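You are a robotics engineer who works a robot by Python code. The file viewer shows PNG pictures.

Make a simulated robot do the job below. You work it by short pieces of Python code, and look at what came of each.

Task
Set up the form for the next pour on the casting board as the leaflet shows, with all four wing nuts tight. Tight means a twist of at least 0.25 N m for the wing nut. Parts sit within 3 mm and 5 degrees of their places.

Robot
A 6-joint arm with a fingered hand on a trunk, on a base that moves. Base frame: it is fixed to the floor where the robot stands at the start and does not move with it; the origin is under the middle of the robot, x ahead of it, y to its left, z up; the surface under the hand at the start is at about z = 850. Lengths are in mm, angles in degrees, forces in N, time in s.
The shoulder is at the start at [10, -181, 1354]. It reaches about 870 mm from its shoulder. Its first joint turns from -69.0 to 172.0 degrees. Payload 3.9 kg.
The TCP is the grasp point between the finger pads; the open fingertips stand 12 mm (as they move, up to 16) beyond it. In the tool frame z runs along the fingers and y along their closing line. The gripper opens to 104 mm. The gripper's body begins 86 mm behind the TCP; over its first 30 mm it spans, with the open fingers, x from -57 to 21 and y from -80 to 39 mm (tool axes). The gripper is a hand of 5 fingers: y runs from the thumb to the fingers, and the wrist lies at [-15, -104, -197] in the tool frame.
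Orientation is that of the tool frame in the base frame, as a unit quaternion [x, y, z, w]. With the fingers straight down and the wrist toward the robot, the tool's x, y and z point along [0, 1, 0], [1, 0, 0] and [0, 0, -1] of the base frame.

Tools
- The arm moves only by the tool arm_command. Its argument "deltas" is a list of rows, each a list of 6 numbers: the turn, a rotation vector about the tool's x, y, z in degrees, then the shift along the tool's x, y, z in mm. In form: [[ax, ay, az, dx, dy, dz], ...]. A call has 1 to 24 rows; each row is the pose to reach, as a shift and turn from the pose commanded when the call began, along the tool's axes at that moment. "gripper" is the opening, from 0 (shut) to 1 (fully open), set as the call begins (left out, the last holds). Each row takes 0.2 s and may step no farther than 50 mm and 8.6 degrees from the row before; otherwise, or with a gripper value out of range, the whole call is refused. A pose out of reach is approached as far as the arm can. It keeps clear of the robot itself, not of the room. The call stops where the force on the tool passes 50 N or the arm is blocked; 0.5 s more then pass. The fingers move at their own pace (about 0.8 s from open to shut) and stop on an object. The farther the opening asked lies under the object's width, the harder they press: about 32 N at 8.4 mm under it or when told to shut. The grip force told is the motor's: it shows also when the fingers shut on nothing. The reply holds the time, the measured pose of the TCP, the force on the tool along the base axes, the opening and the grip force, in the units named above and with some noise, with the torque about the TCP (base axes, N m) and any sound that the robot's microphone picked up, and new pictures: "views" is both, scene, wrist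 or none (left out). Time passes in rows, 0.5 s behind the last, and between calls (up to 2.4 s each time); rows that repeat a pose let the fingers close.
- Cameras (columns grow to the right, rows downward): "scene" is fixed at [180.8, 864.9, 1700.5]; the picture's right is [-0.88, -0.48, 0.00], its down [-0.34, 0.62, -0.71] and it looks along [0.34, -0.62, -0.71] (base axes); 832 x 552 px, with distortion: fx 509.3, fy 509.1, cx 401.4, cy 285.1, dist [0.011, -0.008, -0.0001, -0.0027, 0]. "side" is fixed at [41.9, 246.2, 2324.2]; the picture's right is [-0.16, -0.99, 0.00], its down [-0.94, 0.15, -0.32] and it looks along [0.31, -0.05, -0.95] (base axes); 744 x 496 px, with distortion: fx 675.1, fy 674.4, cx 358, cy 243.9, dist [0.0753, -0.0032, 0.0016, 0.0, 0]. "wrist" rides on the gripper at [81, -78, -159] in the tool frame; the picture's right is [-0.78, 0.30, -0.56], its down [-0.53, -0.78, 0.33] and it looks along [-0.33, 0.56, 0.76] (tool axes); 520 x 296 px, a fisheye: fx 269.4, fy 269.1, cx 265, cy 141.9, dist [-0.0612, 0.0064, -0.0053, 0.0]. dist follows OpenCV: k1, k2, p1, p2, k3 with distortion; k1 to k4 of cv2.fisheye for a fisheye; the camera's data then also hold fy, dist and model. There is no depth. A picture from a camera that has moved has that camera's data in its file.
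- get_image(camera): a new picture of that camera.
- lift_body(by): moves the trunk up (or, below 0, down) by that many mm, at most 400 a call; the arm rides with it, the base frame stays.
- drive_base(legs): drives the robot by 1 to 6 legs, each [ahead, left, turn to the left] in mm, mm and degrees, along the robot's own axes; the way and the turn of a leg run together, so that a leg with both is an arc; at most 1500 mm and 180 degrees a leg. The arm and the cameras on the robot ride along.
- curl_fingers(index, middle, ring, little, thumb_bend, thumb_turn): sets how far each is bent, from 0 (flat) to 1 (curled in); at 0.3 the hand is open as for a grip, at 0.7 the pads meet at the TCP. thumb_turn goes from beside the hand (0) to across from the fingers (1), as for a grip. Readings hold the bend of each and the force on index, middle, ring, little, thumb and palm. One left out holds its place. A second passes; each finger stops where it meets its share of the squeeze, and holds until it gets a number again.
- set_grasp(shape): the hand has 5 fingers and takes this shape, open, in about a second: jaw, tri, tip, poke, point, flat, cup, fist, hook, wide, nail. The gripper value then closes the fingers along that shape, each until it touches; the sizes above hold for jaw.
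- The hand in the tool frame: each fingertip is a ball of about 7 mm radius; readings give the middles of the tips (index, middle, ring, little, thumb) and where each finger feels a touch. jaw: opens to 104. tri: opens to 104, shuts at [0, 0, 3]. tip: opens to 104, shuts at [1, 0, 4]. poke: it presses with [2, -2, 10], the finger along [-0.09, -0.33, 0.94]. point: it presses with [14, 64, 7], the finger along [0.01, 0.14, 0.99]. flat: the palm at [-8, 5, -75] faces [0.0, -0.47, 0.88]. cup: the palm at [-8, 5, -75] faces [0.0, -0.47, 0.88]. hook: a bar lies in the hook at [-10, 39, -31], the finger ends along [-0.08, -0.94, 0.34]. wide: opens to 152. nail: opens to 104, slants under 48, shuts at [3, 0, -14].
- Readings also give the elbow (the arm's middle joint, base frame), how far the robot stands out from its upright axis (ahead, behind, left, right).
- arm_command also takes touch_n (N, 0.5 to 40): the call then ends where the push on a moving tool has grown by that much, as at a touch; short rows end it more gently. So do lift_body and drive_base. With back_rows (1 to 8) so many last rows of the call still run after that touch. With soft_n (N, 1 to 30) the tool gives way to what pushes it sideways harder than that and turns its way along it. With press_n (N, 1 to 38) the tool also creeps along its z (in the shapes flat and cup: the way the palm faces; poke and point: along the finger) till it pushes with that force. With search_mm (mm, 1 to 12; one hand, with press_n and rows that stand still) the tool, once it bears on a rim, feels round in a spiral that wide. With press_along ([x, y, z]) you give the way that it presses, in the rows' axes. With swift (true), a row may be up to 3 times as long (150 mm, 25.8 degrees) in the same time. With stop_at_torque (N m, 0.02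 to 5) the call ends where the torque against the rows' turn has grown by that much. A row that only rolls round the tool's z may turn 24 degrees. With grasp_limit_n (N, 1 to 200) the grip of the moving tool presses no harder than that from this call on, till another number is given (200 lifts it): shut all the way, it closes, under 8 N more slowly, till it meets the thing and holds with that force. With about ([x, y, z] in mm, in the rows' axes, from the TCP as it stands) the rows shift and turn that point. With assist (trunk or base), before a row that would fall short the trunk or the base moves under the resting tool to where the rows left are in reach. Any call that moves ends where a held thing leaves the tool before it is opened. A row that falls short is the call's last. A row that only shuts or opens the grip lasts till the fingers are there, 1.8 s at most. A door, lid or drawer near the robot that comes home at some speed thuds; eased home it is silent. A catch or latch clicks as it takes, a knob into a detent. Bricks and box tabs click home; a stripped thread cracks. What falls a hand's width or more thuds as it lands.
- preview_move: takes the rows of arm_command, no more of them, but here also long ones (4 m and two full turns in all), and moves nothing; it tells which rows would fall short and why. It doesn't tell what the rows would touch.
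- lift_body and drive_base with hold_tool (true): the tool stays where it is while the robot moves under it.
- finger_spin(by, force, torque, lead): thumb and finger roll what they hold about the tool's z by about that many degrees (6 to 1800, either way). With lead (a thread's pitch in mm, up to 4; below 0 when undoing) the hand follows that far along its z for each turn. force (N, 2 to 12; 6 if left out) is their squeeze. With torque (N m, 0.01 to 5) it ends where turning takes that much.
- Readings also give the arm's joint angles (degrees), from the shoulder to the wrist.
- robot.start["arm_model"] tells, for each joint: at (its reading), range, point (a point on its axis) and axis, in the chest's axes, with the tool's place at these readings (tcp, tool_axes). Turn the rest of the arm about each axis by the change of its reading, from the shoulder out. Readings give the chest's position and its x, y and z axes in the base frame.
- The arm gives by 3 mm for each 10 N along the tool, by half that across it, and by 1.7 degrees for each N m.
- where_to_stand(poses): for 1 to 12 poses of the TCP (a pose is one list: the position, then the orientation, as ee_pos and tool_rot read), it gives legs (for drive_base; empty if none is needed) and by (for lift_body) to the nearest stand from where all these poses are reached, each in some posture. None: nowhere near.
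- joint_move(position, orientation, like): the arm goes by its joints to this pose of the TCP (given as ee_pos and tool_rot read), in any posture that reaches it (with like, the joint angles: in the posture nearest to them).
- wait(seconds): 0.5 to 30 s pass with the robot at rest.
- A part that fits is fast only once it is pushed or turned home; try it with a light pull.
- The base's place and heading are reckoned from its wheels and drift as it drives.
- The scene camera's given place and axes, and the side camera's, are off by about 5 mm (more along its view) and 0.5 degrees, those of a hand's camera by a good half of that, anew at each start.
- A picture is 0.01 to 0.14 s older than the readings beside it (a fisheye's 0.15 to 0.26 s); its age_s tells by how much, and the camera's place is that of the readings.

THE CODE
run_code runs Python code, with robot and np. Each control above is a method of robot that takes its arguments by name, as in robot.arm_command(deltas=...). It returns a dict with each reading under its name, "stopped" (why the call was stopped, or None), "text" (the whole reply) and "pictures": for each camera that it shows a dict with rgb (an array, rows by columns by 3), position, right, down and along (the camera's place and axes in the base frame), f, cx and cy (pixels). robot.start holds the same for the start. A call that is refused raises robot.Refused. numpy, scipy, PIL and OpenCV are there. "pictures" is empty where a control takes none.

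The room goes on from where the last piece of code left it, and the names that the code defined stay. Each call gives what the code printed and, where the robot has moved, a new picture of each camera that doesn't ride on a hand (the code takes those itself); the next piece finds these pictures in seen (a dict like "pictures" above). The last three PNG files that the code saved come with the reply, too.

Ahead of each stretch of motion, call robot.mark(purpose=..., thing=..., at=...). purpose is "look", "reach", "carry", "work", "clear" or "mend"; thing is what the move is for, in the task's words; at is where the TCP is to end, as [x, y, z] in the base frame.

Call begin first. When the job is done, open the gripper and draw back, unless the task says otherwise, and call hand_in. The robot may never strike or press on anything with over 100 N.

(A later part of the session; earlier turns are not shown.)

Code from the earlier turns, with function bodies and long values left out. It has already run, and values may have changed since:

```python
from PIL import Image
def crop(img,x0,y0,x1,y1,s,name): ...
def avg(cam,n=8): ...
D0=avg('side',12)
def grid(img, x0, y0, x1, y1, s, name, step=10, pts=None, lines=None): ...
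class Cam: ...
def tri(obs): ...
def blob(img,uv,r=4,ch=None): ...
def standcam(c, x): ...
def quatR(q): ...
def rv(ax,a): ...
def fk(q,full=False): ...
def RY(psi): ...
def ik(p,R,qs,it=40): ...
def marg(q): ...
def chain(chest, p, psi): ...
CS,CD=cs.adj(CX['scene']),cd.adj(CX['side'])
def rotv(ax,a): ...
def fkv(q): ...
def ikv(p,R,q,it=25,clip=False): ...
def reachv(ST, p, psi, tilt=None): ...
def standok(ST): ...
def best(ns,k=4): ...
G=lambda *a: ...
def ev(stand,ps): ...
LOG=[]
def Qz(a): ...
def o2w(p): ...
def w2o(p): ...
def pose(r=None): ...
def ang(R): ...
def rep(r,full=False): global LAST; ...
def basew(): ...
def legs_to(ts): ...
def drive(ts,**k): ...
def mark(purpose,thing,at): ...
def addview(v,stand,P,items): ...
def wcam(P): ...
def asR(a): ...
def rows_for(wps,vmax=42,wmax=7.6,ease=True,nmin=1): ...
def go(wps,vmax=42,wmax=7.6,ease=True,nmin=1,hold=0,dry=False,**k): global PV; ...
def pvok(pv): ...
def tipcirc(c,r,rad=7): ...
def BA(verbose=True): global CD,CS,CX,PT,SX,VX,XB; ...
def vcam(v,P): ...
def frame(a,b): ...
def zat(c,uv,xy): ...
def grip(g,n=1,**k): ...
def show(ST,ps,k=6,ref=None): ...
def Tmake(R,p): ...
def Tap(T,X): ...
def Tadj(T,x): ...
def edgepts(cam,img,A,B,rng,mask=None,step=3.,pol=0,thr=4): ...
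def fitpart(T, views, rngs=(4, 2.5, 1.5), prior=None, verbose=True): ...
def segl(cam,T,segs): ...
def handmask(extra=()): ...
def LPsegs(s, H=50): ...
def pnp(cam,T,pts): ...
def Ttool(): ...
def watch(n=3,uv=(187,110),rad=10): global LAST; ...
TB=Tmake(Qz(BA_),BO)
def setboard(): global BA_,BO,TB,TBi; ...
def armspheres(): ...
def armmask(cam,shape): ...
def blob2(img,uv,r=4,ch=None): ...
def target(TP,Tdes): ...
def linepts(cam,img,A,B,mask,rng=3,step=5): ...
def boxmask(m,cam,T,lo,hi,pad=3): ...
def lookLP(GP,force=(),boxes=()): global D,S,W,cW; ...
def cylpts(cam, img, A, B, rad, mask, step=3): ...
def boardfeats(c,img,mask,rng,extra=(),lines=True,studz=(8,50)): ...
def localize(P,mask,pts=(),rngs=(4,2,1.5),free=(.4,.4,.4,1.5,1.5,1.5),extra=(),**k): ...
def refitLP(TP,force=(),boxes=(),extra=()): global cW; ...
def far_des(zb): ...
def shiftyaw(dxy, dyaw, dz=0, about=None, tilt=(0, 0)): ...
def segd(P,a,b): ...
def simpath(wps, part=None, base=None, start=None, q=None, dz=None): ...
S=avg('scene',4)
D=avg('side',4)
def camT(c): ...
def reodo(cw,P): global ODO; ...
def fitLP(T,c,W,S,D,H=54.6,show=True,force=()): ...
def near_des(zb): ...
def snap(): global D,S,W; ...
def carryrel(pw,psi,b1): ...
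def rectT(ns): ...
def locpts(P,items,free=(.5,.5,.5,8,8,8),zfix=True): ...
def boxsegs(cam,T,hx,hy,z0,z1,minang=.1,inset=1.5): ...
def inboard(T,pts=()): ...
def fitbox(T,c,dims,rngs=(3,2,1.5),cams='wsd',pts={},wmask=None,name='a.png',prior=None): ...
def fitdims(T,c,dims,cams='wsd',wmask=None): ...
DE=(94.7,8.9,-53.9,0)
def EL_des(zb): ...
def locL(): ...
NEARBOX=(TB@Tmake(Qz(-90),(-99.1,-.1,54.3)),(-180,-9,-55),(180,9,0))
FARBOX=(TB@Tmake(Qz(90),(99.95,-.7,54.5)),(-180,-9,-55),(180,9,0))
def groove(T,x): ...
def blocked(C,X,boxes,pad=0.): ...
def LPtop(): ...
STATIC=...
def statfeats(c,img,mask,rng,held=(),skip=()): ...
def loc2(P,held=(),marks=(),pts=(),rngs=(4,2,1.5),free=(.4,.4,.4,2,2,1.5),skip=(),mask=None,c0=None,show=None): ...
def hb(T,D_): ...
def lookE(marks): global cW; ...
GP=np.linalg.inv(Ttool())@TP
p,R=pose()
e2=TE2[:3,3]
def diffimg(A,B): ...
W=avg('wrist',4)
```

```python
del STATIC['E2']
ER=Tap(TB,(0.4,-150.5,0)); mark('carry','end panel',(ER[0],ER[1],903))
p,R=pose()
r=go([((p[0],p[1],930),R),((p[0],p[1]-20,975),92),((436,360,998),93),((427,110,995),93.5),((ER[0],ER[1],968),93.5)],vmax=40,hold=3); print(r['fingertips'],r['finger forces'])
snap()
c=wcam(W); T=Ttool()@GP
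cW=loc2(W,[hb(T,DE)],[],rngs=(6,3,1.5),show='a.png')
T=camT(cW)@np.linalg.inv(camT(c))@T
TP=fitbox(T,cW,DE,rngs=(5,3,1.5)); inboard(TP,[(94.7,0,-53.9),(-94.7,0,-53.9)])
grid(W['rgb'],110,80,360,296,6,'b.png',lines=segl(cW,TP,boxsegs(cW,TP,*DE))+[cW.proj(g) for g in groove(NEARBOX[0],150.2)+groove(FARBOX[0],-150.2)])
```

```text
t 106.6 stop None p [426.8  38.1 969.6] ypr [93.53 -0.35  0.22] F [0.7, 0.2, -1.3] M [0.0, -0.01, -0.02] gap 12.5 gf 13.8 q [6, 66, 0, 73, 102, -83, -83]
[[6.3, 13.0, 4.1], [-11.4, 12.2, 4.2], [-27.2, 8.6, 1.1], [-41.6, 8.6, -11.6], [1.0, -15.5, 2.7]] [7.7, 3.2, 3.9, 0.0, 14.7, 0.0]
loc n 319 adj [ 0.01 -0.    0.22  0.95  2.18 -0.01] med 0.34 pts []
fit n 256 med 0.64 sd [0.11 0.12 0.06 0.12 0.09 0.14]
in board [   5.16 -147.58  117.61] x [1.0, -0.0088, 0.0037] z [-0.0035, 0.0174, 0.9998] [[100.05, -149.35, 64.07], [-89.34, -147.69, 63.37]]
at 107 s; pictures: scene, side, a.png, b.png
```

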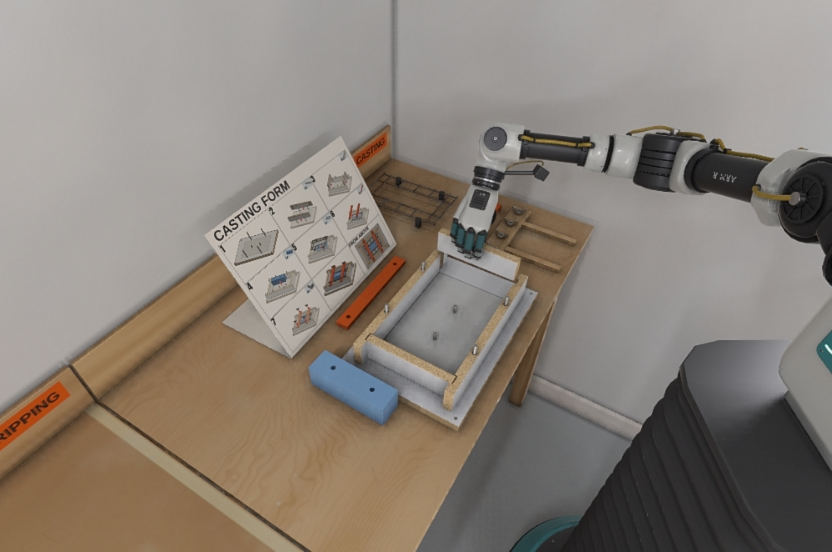

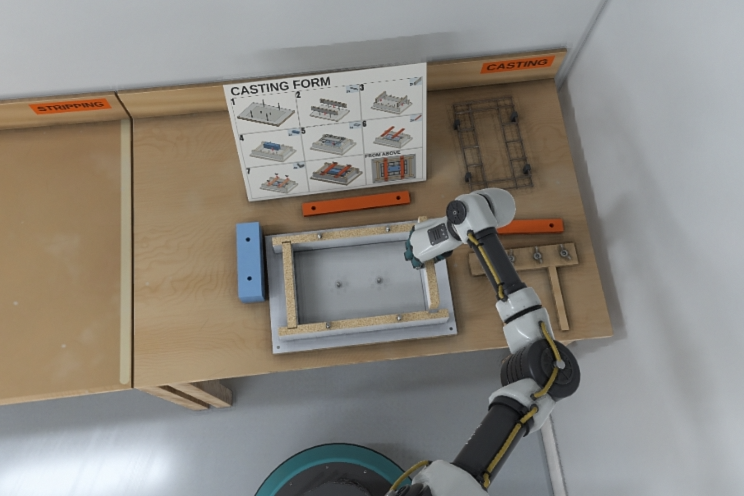

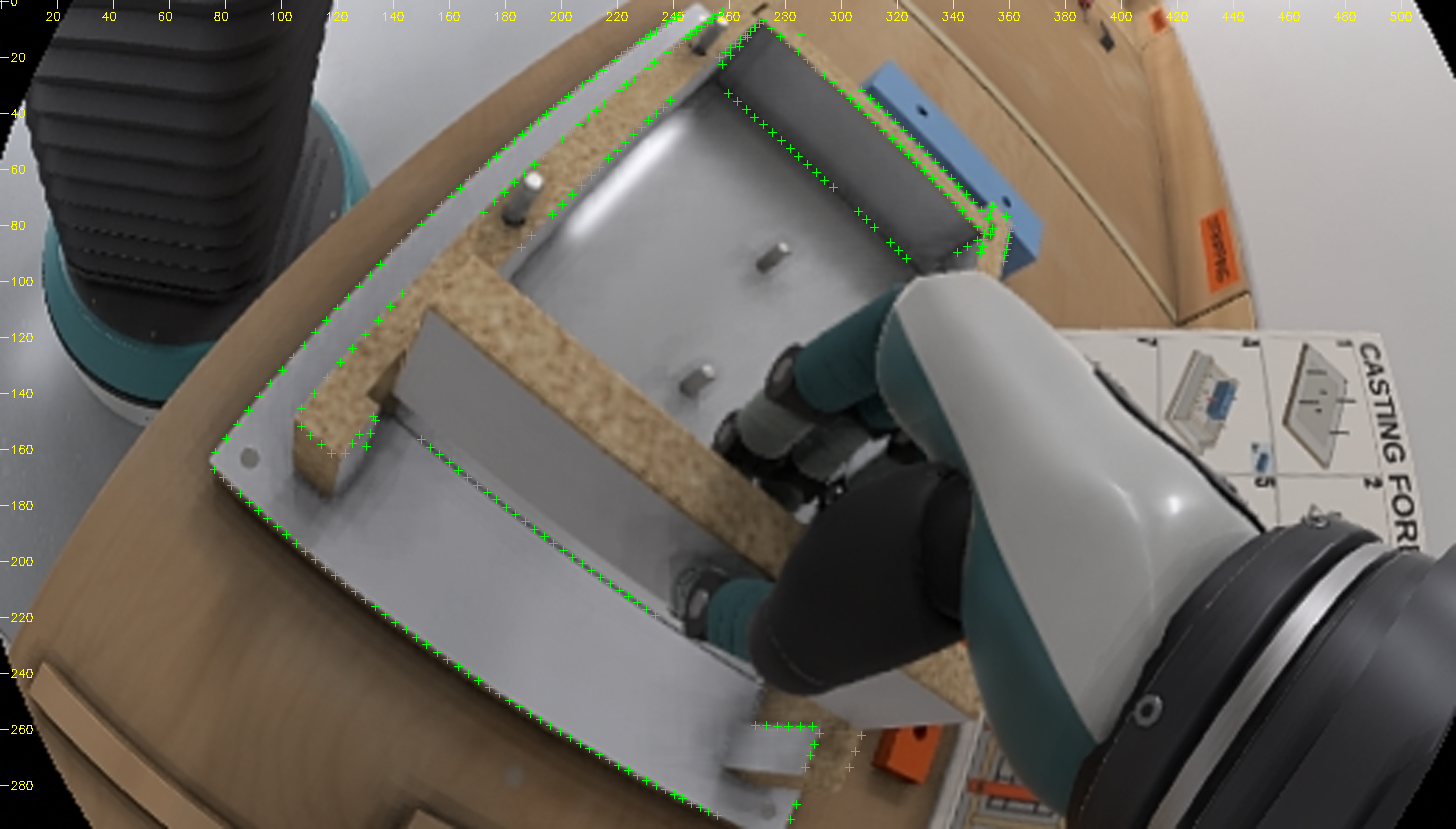

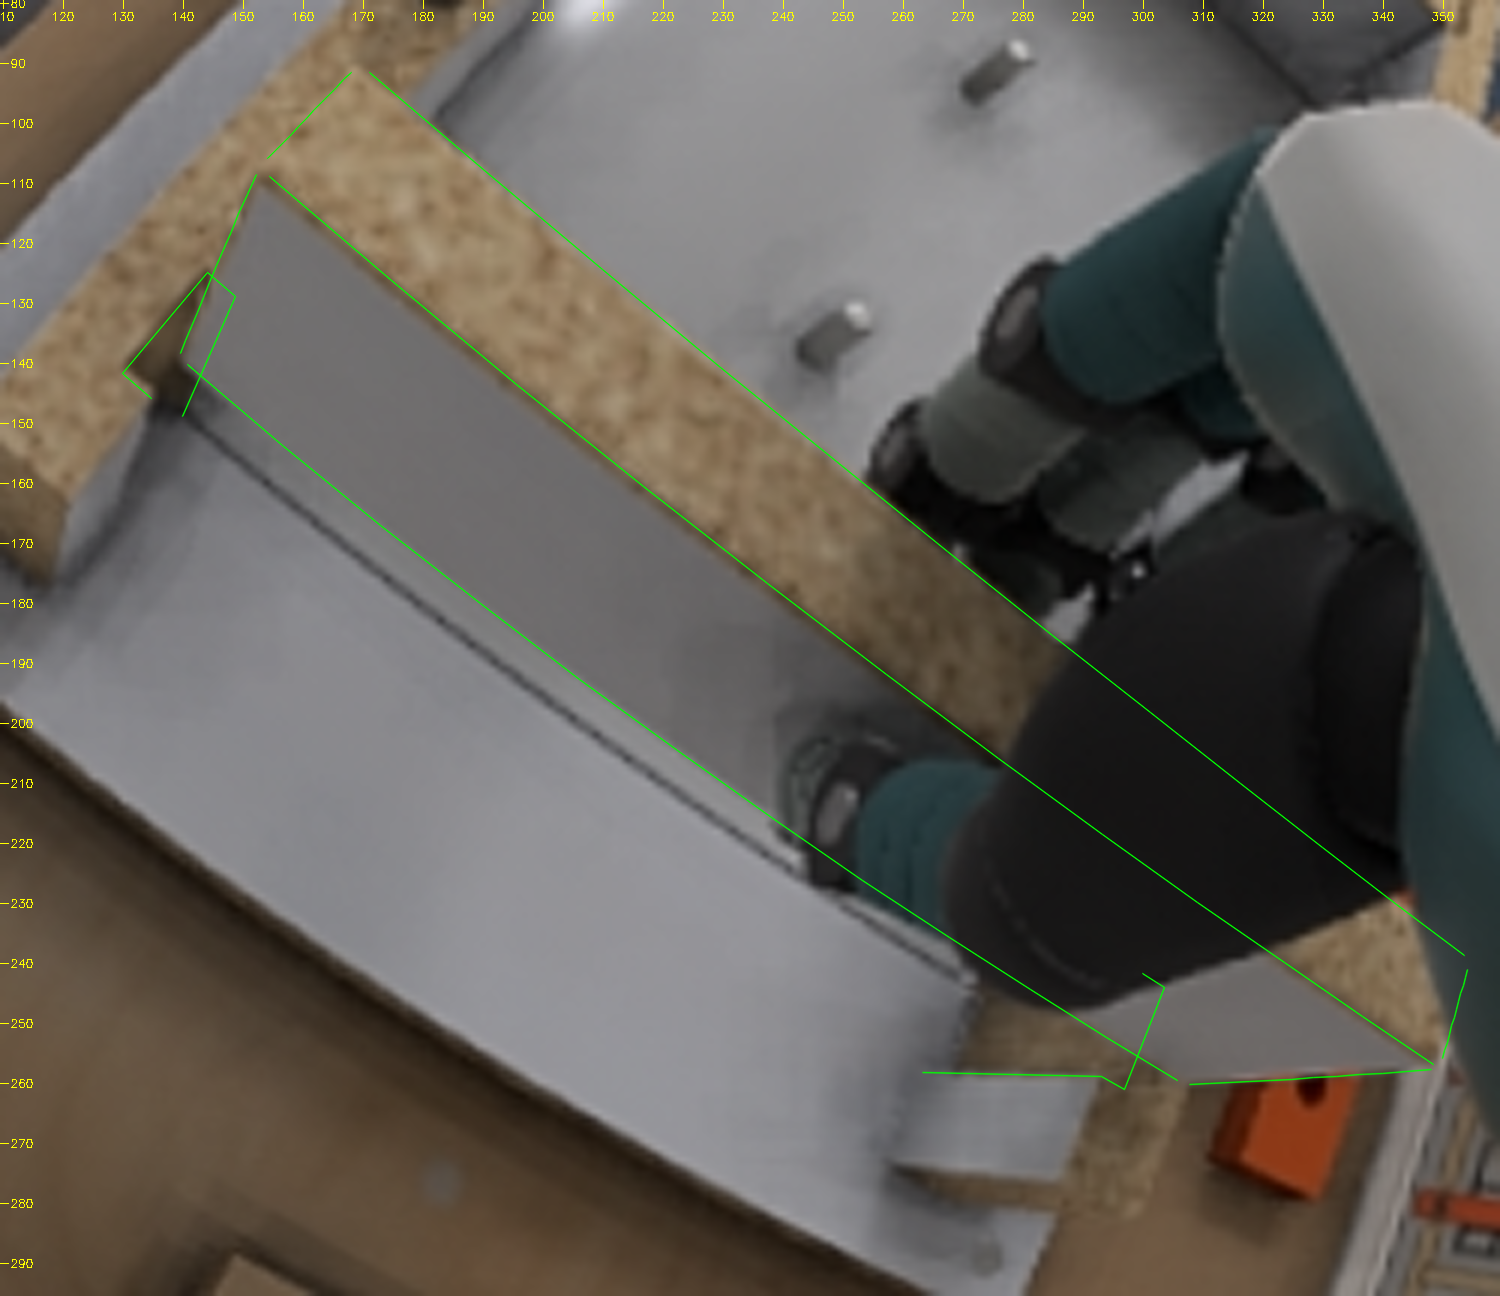

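```python
reodo(cW,W)
GP=np.linalg.inv(Ttool())@TP
def ER_des(zb): return TB@Tmake(Qz(-.1),(.45,-150.5,zb+53.9))
go([target(TP,ER_des(58.5))],vmax=4,wmax=2,hold=3)
TP=lookE([(PT['scNR'],3.8,None)])
for cams in('w','sd'):
    TQ=fitbox(TP,cW,DE,cams=cams,prior=np.array([.3,.3,1,2,2,1])); inboard(TQ,[(94.7,0,-53.9),(-94.7,0,-53.9)])
grid(W['rgb'],110,80,360,296,6,'b.png',lines=segl(cW,TP,boxsegs(cW,TP,*DE))+[cW.proj(g) for g in groove(NEARBOX[0],150.2)+groove(FARBOX[0],-150.2)])
```

```text
ODO [-4.49 -7.63 -0.55] dz -0.13
t 108.2 stop None p [422.5  35.6 965. ] ypr [93.69  0.34  0.12] F [1.5, 0.1, -1.3] M [0.02, 0.0, 0.02] gap 11.6 gf 13.9 q [2, 68, 0, 74, 105, -81, -84]
loc n 303 adj [ 0.13 -0.06  0.12 -0.76 -0.23  0.32] med 0.4 pts [array([-0.23, -0.14])]
fit n 257 med 0.72 sd [0.13 0.13 0.07 0.13 0.09 0.13]
in board [  -2.05 -149.87  112.59] x [0.9991, -0.0238, 0.0347] z [-0.0334, 0.0531, 0.998] [[94.36, -154.99, 62.08], [-94.87, -150.48, 55.5]]
fit n 149 med 0.49 sd [0.12 0.18 0.12 0.16 0.22 0.34]
in board [  -0.95 -150.99  114.14] x [1.0, -0.001, -0.0095] z [0.0095, 0.0831, 0.9965] [[93.23, -155.56, 59.53], [-96.16, -155.37, 61.32]]
fit n 103 med 0.47 sd [0.25 0.23 0.23 0.33 0.34 0.39]
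in board [  -1.84 -150.59  112.18] x [0.9989, -0.0284, 0.0373] z [-0.0359, 0.0492, 0.9981] [[94.69, -155.93, 61.91], [-94.5, -150.55, 54.85]]
at 108 s; pictures: scene, side, b.png
```

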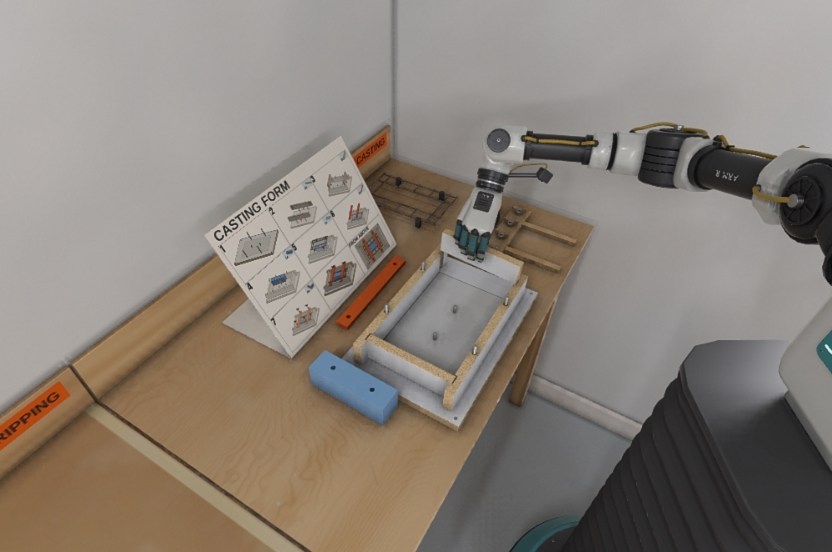

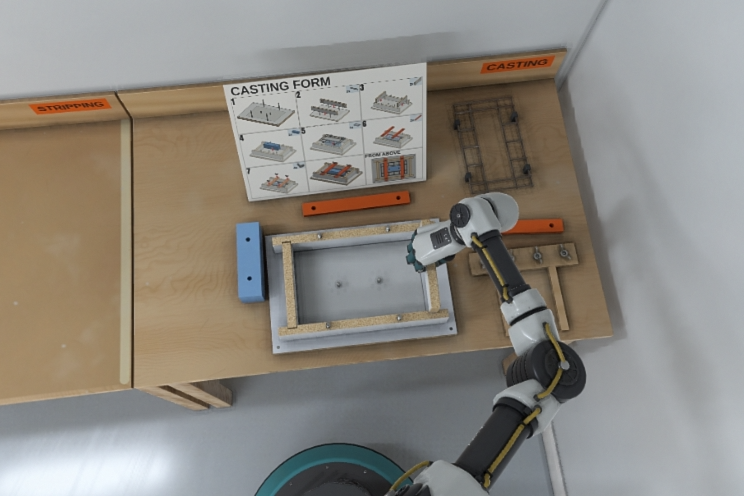

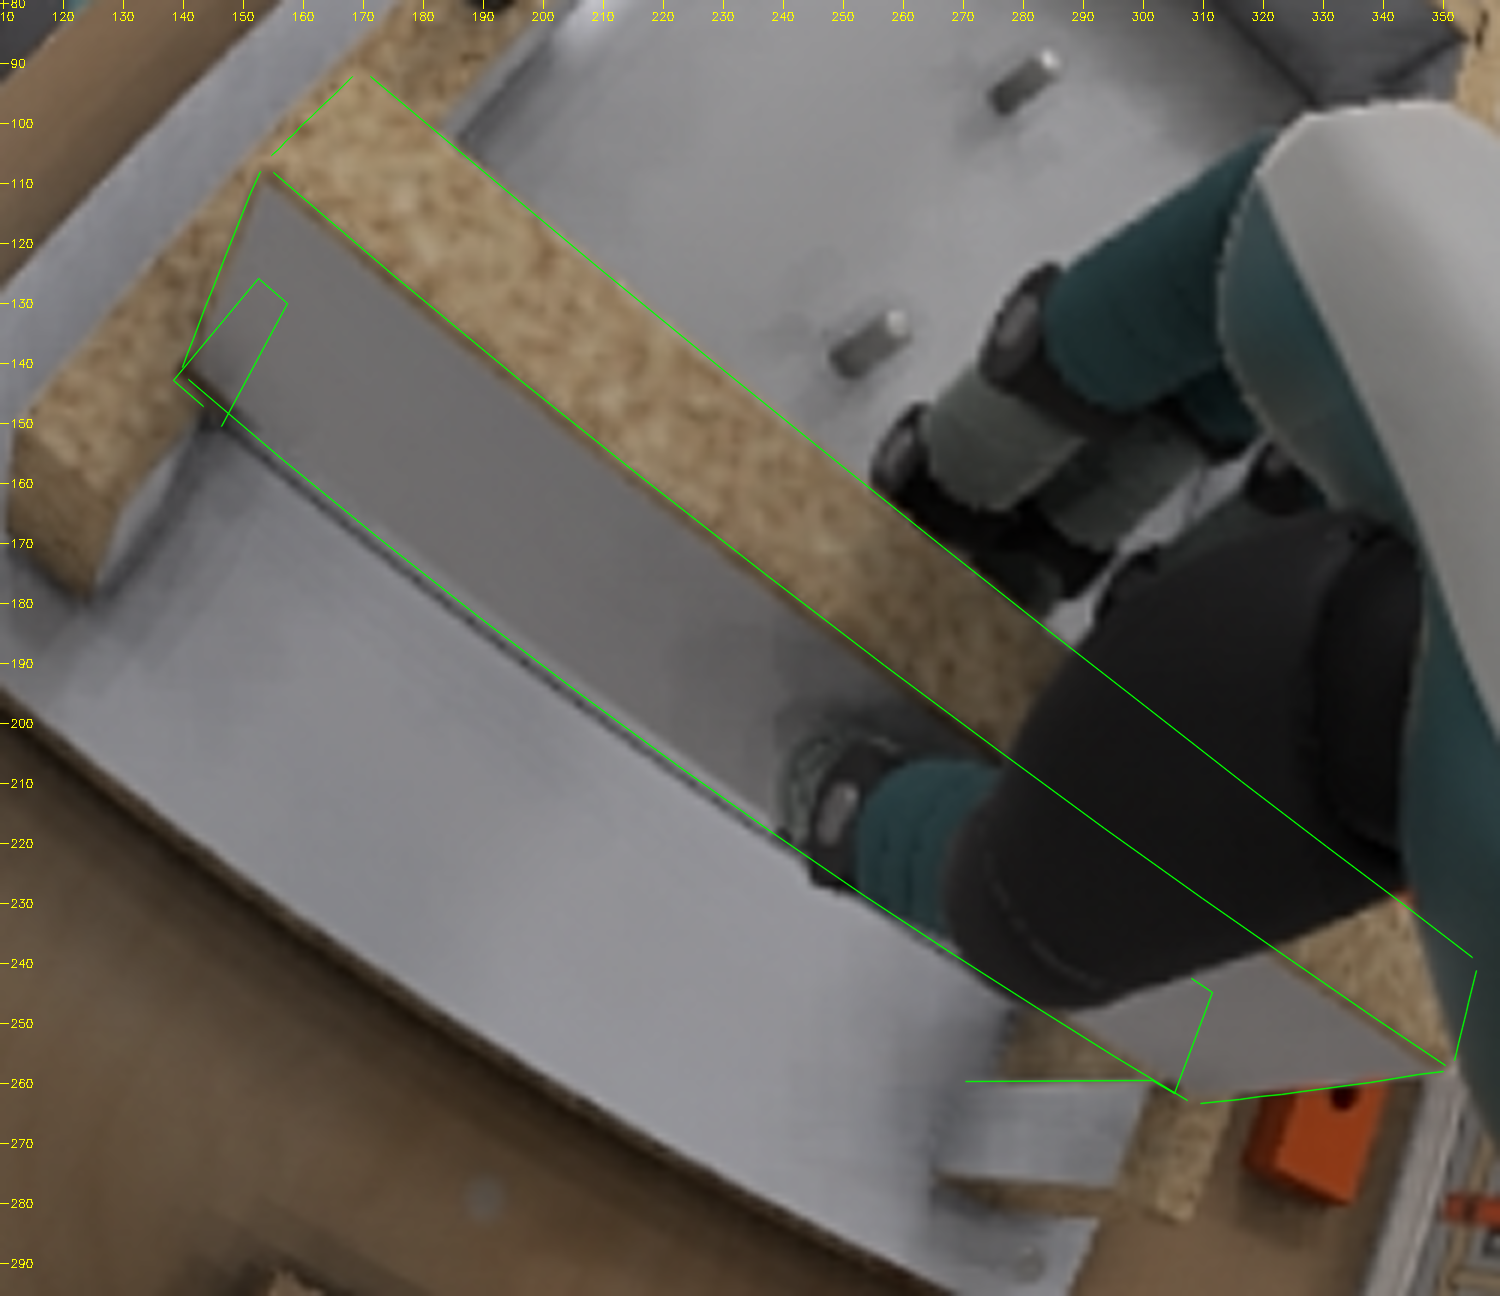

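```python
T=camT(cW)@np.linalg.inv(camT(wcam(W)))@Ttool()@GP; inboard(T,[(94.7,0,-53.9),(-94.7,0,-53.9)])
wm=handmask([[(143,139),(150,139),(245,205),(245,228),(235,228),(140,150)]])
TP=fitbox(T,cW,DE,wmask=wm,rngs=(2,1.5)); inboard(TP,[(94.7,0,-53.9),(-94.7,0,-53.9)])
L=segl(cW,TP,boxsegs(cW,TP,*DE))
grid(W['rgb'],125,95,185,170,12,'a.png',step=5); grid(W['rgb'],265,225,360,285,12,'b.png',step=5)
grid(S['rgb'],430,220,540,300,10,'c.png',lines=segl(CS,TP,boxsegs(CS,TP,*DE)))
print(cW.proj(Tap(TP,[(-94.7,-8.9,-53.9),(94.7,-8.9,-53.9),(-94.7,-8.9,0),(94.7,-8.9,0),(-60,-8.9,-53.9)])))
```

```text
in board [  -1.39 -149.49  112.5 ] x [0.9999, -0.0088, 0.0075] z [-0.0074, 0.007, 0.9999] [[93.71, -150.7, 59.31], [-95.68, -149.03, 57.89]]
fit n 235 med 0.69 sd [0.22 0.12 0.07 0.14 0.1  0.14]
in board [  -2.34 -150.31  112.82] x [0.9988, -0.0308, 0.0375] z [-0.037, 0.0144, 0.9992] [[94.24, -154.0, 62.51], [-94.94, -148.17, 55.41]]
[[140.93 139.55]
 [308.65 262.5 ]
 [152.98 106.53]
 [350.97 258.7 ]
 [173.26 166.87]]
at 108 s; pictures: a.png, b.png, c.png
```

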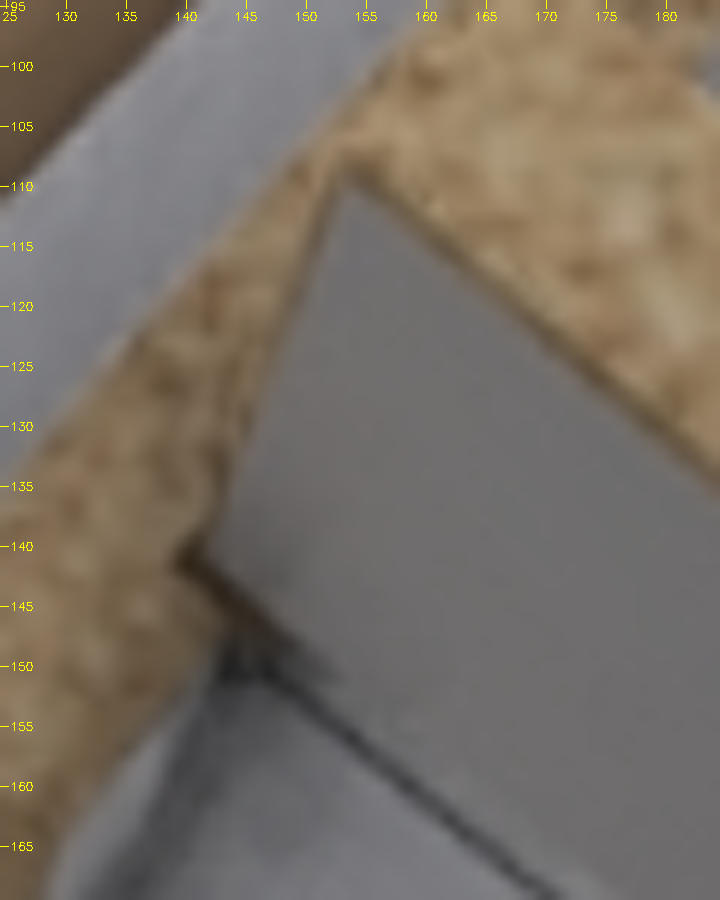

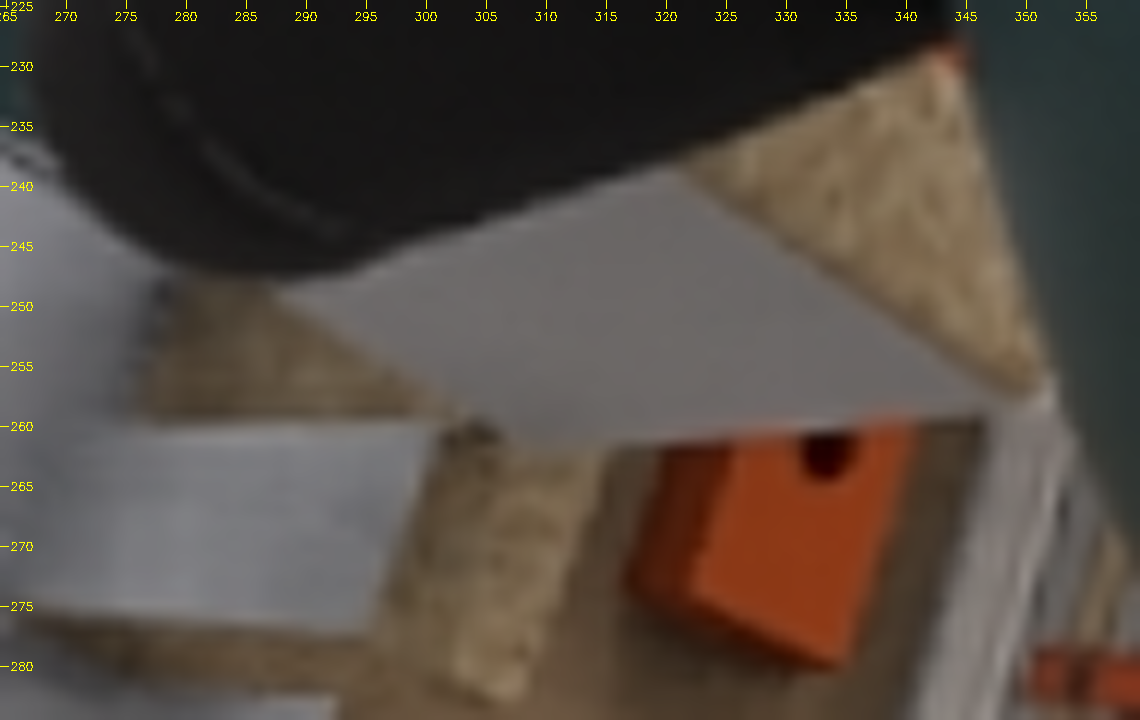

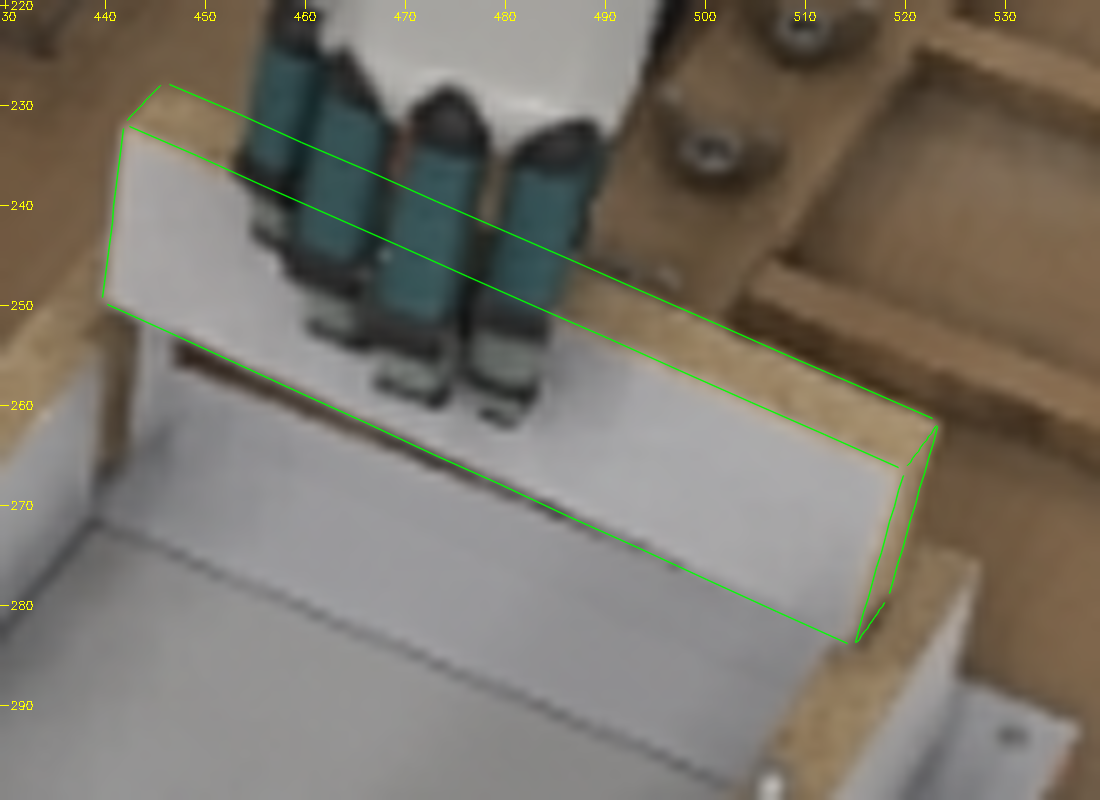

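```python
def fitE(T,pts,cams='wsd',prior=np.array([1,1,2,3,3,1.])):
    views=[]
    for nm,cam,img in [('w',cW,W['rgb']),('s',CS,S['rgb']),('d',CD,D['rgb'])]:
        if nm not in cams: continue
        sg=[s for s in boxsegs(cam,T,*DE) if not(s[0][2]<-50 and s[1][2]<-50)]
        views.append(dict(cam=cam,img=img,mask=handmask() if nm=='w' else armmask(cam,img.shape),segs=sg,pts=pts if nm=='w' else []))
    T=fitpart(T,views,rngs=(2,1.5),prior=prior); print([cW.proj(Tap(T,X))-uv for X,uv,_ in pts]); inboard(T,[(94.7,0,-53.9),(-94.7,0,-53.9)]); return T
pts=[((-94.7,-8.9,-53.9),np.array([141.2,140.9]),.2),((94.7,-8.9,-53.9),np.array([307.3,261.9]),.2)]
TP=fitE(T,pts); TQ=fitE(T,pts,'w',np.array([1,1,2,3,3,.3]))
grid(D['rgb'],405,210,455,325,10,'a.png',lines=segl(CD,TP,boxsegs(CD,TP,*DE)))
grid(D['rgb'],405,210,455,325,10,'b.png')
```

```text
fit n 190 med 0.61 sd [0.27 0.14 0.07 0.15 0.09 0.16]
[array([-0.23, -1.74]), array([0.59, 0.38])]
in board [  -2.29 -150.24  112.27] x [0.999, -0.0317, 0.033] z [-0.0327, 0.0107, 0.9994] [[94.07, -153.82, 61.53], [-95.13, -147.82, 55.28]]
fit n 122 med 0.61 sd [0.22 0.2  0.13 0.25 0.14 0.22]
[array([ 0.11, -1.64]), array([0.13, 0.66])]
in board [  -2.75 -149.41  110.85] x [0.9983, -0.039, 0.0426] z [-0.0418, 0.0198, 0.9989] [[94.05, -154.17, 61.04], [-95.03, -146.79, 52.98]]
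at 108 s; pictures: a.png, b.png
```

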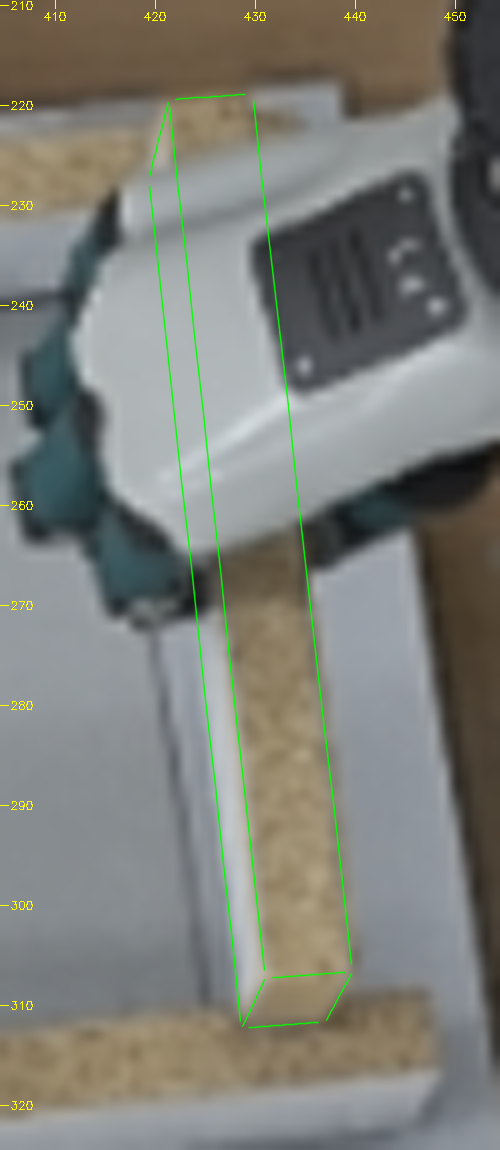

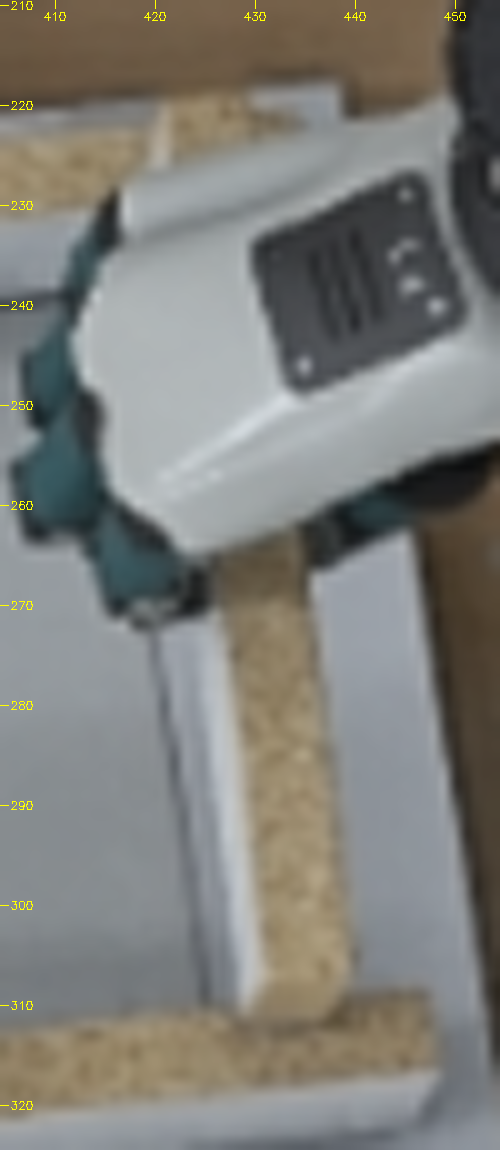

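```python
grid(S['rgb'],432,222,462,256,24,'a.png',step=5); grid(S['rgb'],502,254,532,290,24,'b.png',step=5)
for a,b in [((442,232.3),(421.2,219.3)),((519.7,266.7),(430.6,307.3)),((523.5,262),(439.7,306.5)),((439.8,250),(419.5,227))]:
    X,e=tri([(CS,a),(CD,b)]); print(Tap(TBi,X),e)
X,e=tri([(CS,(519.7,266.7)),(CD,(430.6,307.3))])
print(Tap(TBi@TP,[(94.7,8.9,0),(-94.7,8.9,0),(-94.7,-8.9,0),(94.7,8.9,-53.9)]))
for uv,a,b in [((152.6,108.3),(523.5,262),(439.7,306.5))]:
    X,e=tri([(cW,uv),(CS,a),(CD,b)]); print(Tap(TBi,X),e)
X,e=tri([(cW,(349.8,258.7)),(CD,(429.5,218.7))]); print(Tap(TBi,X),e)
```

```text
[  92.48 -144.18  115.28] [array([-0.18, -0.1 ]), array([0.05, 0.21])]
[ -96.57 -137.55  109.11] [array([0.01, 0.01]), array([-0.  , -0.01])]
[ -97.23 -156.25  108.63] [array([-0.17, -0.09]), array([0.03, 0.2 ])]
[  94.67 -145.4    61.32] [array([-0.14, -0.08]), array([0.04, 0.17])]
[[  92.59 -144.35  115.31]
 [ -96.61 -138.35  109.06]
 [ -97.18 -156.14  109.23]
 [  94.35 -144.93   61.44]]
[ -97.02 -156.58  108.07] [array([-0.1 , -0.34]), array([-0.26, -0.03]), array([0.15, 0.14])]
[  92.56 -161.8   114.72] [array([0.03, 0.05]), array([-0.02,  0.02])]
at 108 s; pictures: a.png, b.png
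```

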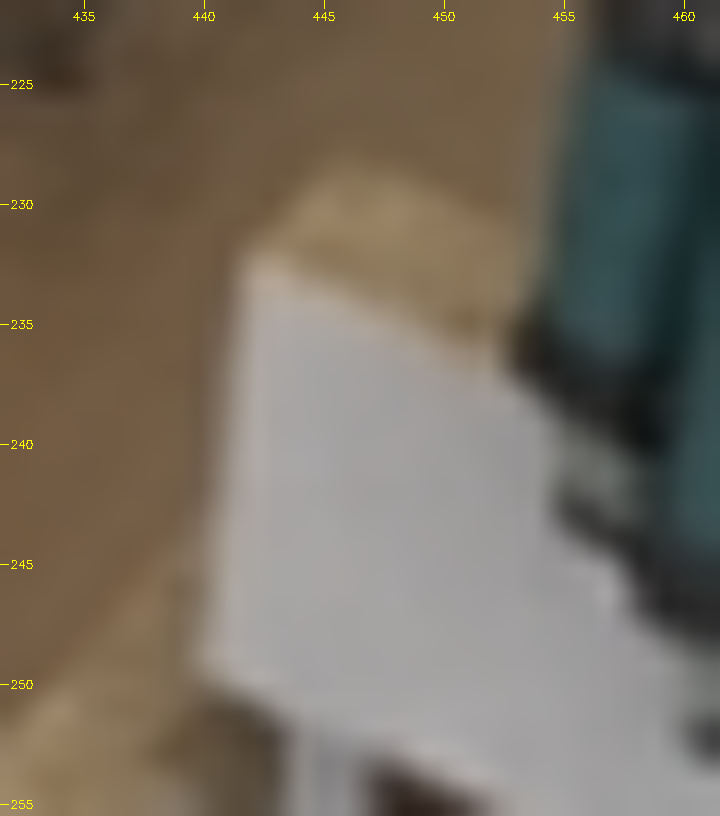

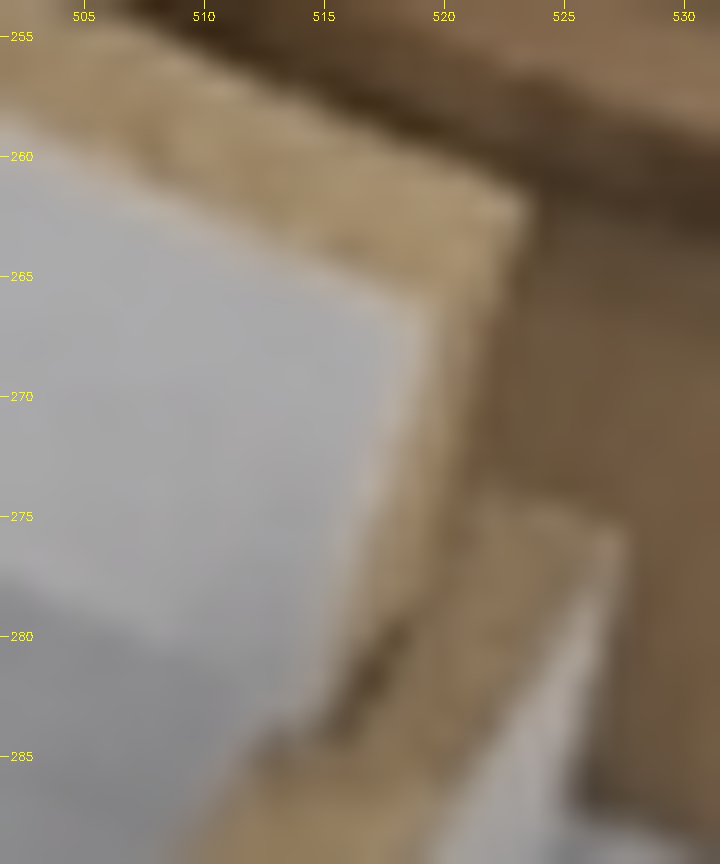

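```python
GP=np.linalg.inv(Ttool())@TP
go([target(TP,ER_des(58.5))],vmax=4,wmax=1,hold=3)
snap(); T=Ttool()@GP; cW=loc2(W,[hb(T,DE)],[(PT['scNR'],3.8,None)])
T=camT(cW)@np.linalg.inv(camT(wcam(W)))@T; inboard(T,[(94.7,0,-53.9),(-94.7,0,-53.9)])
grid(W['rgb'],110,80,360,296,6,'a.png',lines=[cW.proj(g) for g in groove(NEARBOX[0],150.2)+groove(FARBOX[0],-150.2)],pts=[p_[1] for p_ in pts])
TP=fitE(T,pts)
grid(D['rgb'],405,210,455,325,10,'b.png',lines=segl(CD,TP,boxsegs(CD,TP,*DE)))
grid(S['rgb'],430,220,540,300,10,'c.png',lines=segl(CS,TP,boxsegs(CS,TP,*DE)))
```

```text
t 109.9 stop None p [423.4  34.6 966.1] ypr [95.78  1.17  2.12] F [-0.2, -0.8, -1.3] M [-0.05, -0.01, -0.01] gap 11.5 gf 14.0 q [9, 64, 0, 69, 101, -88, -86]
loc n 306 adj [ 0.04 -0.06  0.09  0.24  1.21  1.28] med 0.4 pts [array([-0.32, -0.03])]
in board [   0.58 -151.33  112.18] x [1.0, 0.0047, -0.0003] z [0.0003, -0.0028, 1.0] [[95.26, -150.73, 58.25], [-94.14, -151.62, 58.3]]
fit n 192 med 0.76 sd [0.25 0.13 0.06 0.14 0.08 0.15]
[array([-0.18, -1.93]), array([0.84, 0.3 ])]
in board [  -0.32 -151.07  112.99] x [1.0, -0.0011, 0.0012] z [-0.0012, -0.0051, 1.0] [[94.45, -150.91, 59.2], [-94.95, -150.69, 58.97]]
at 110 s; pictures: scene, side, a.png, b.png, c.png
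```

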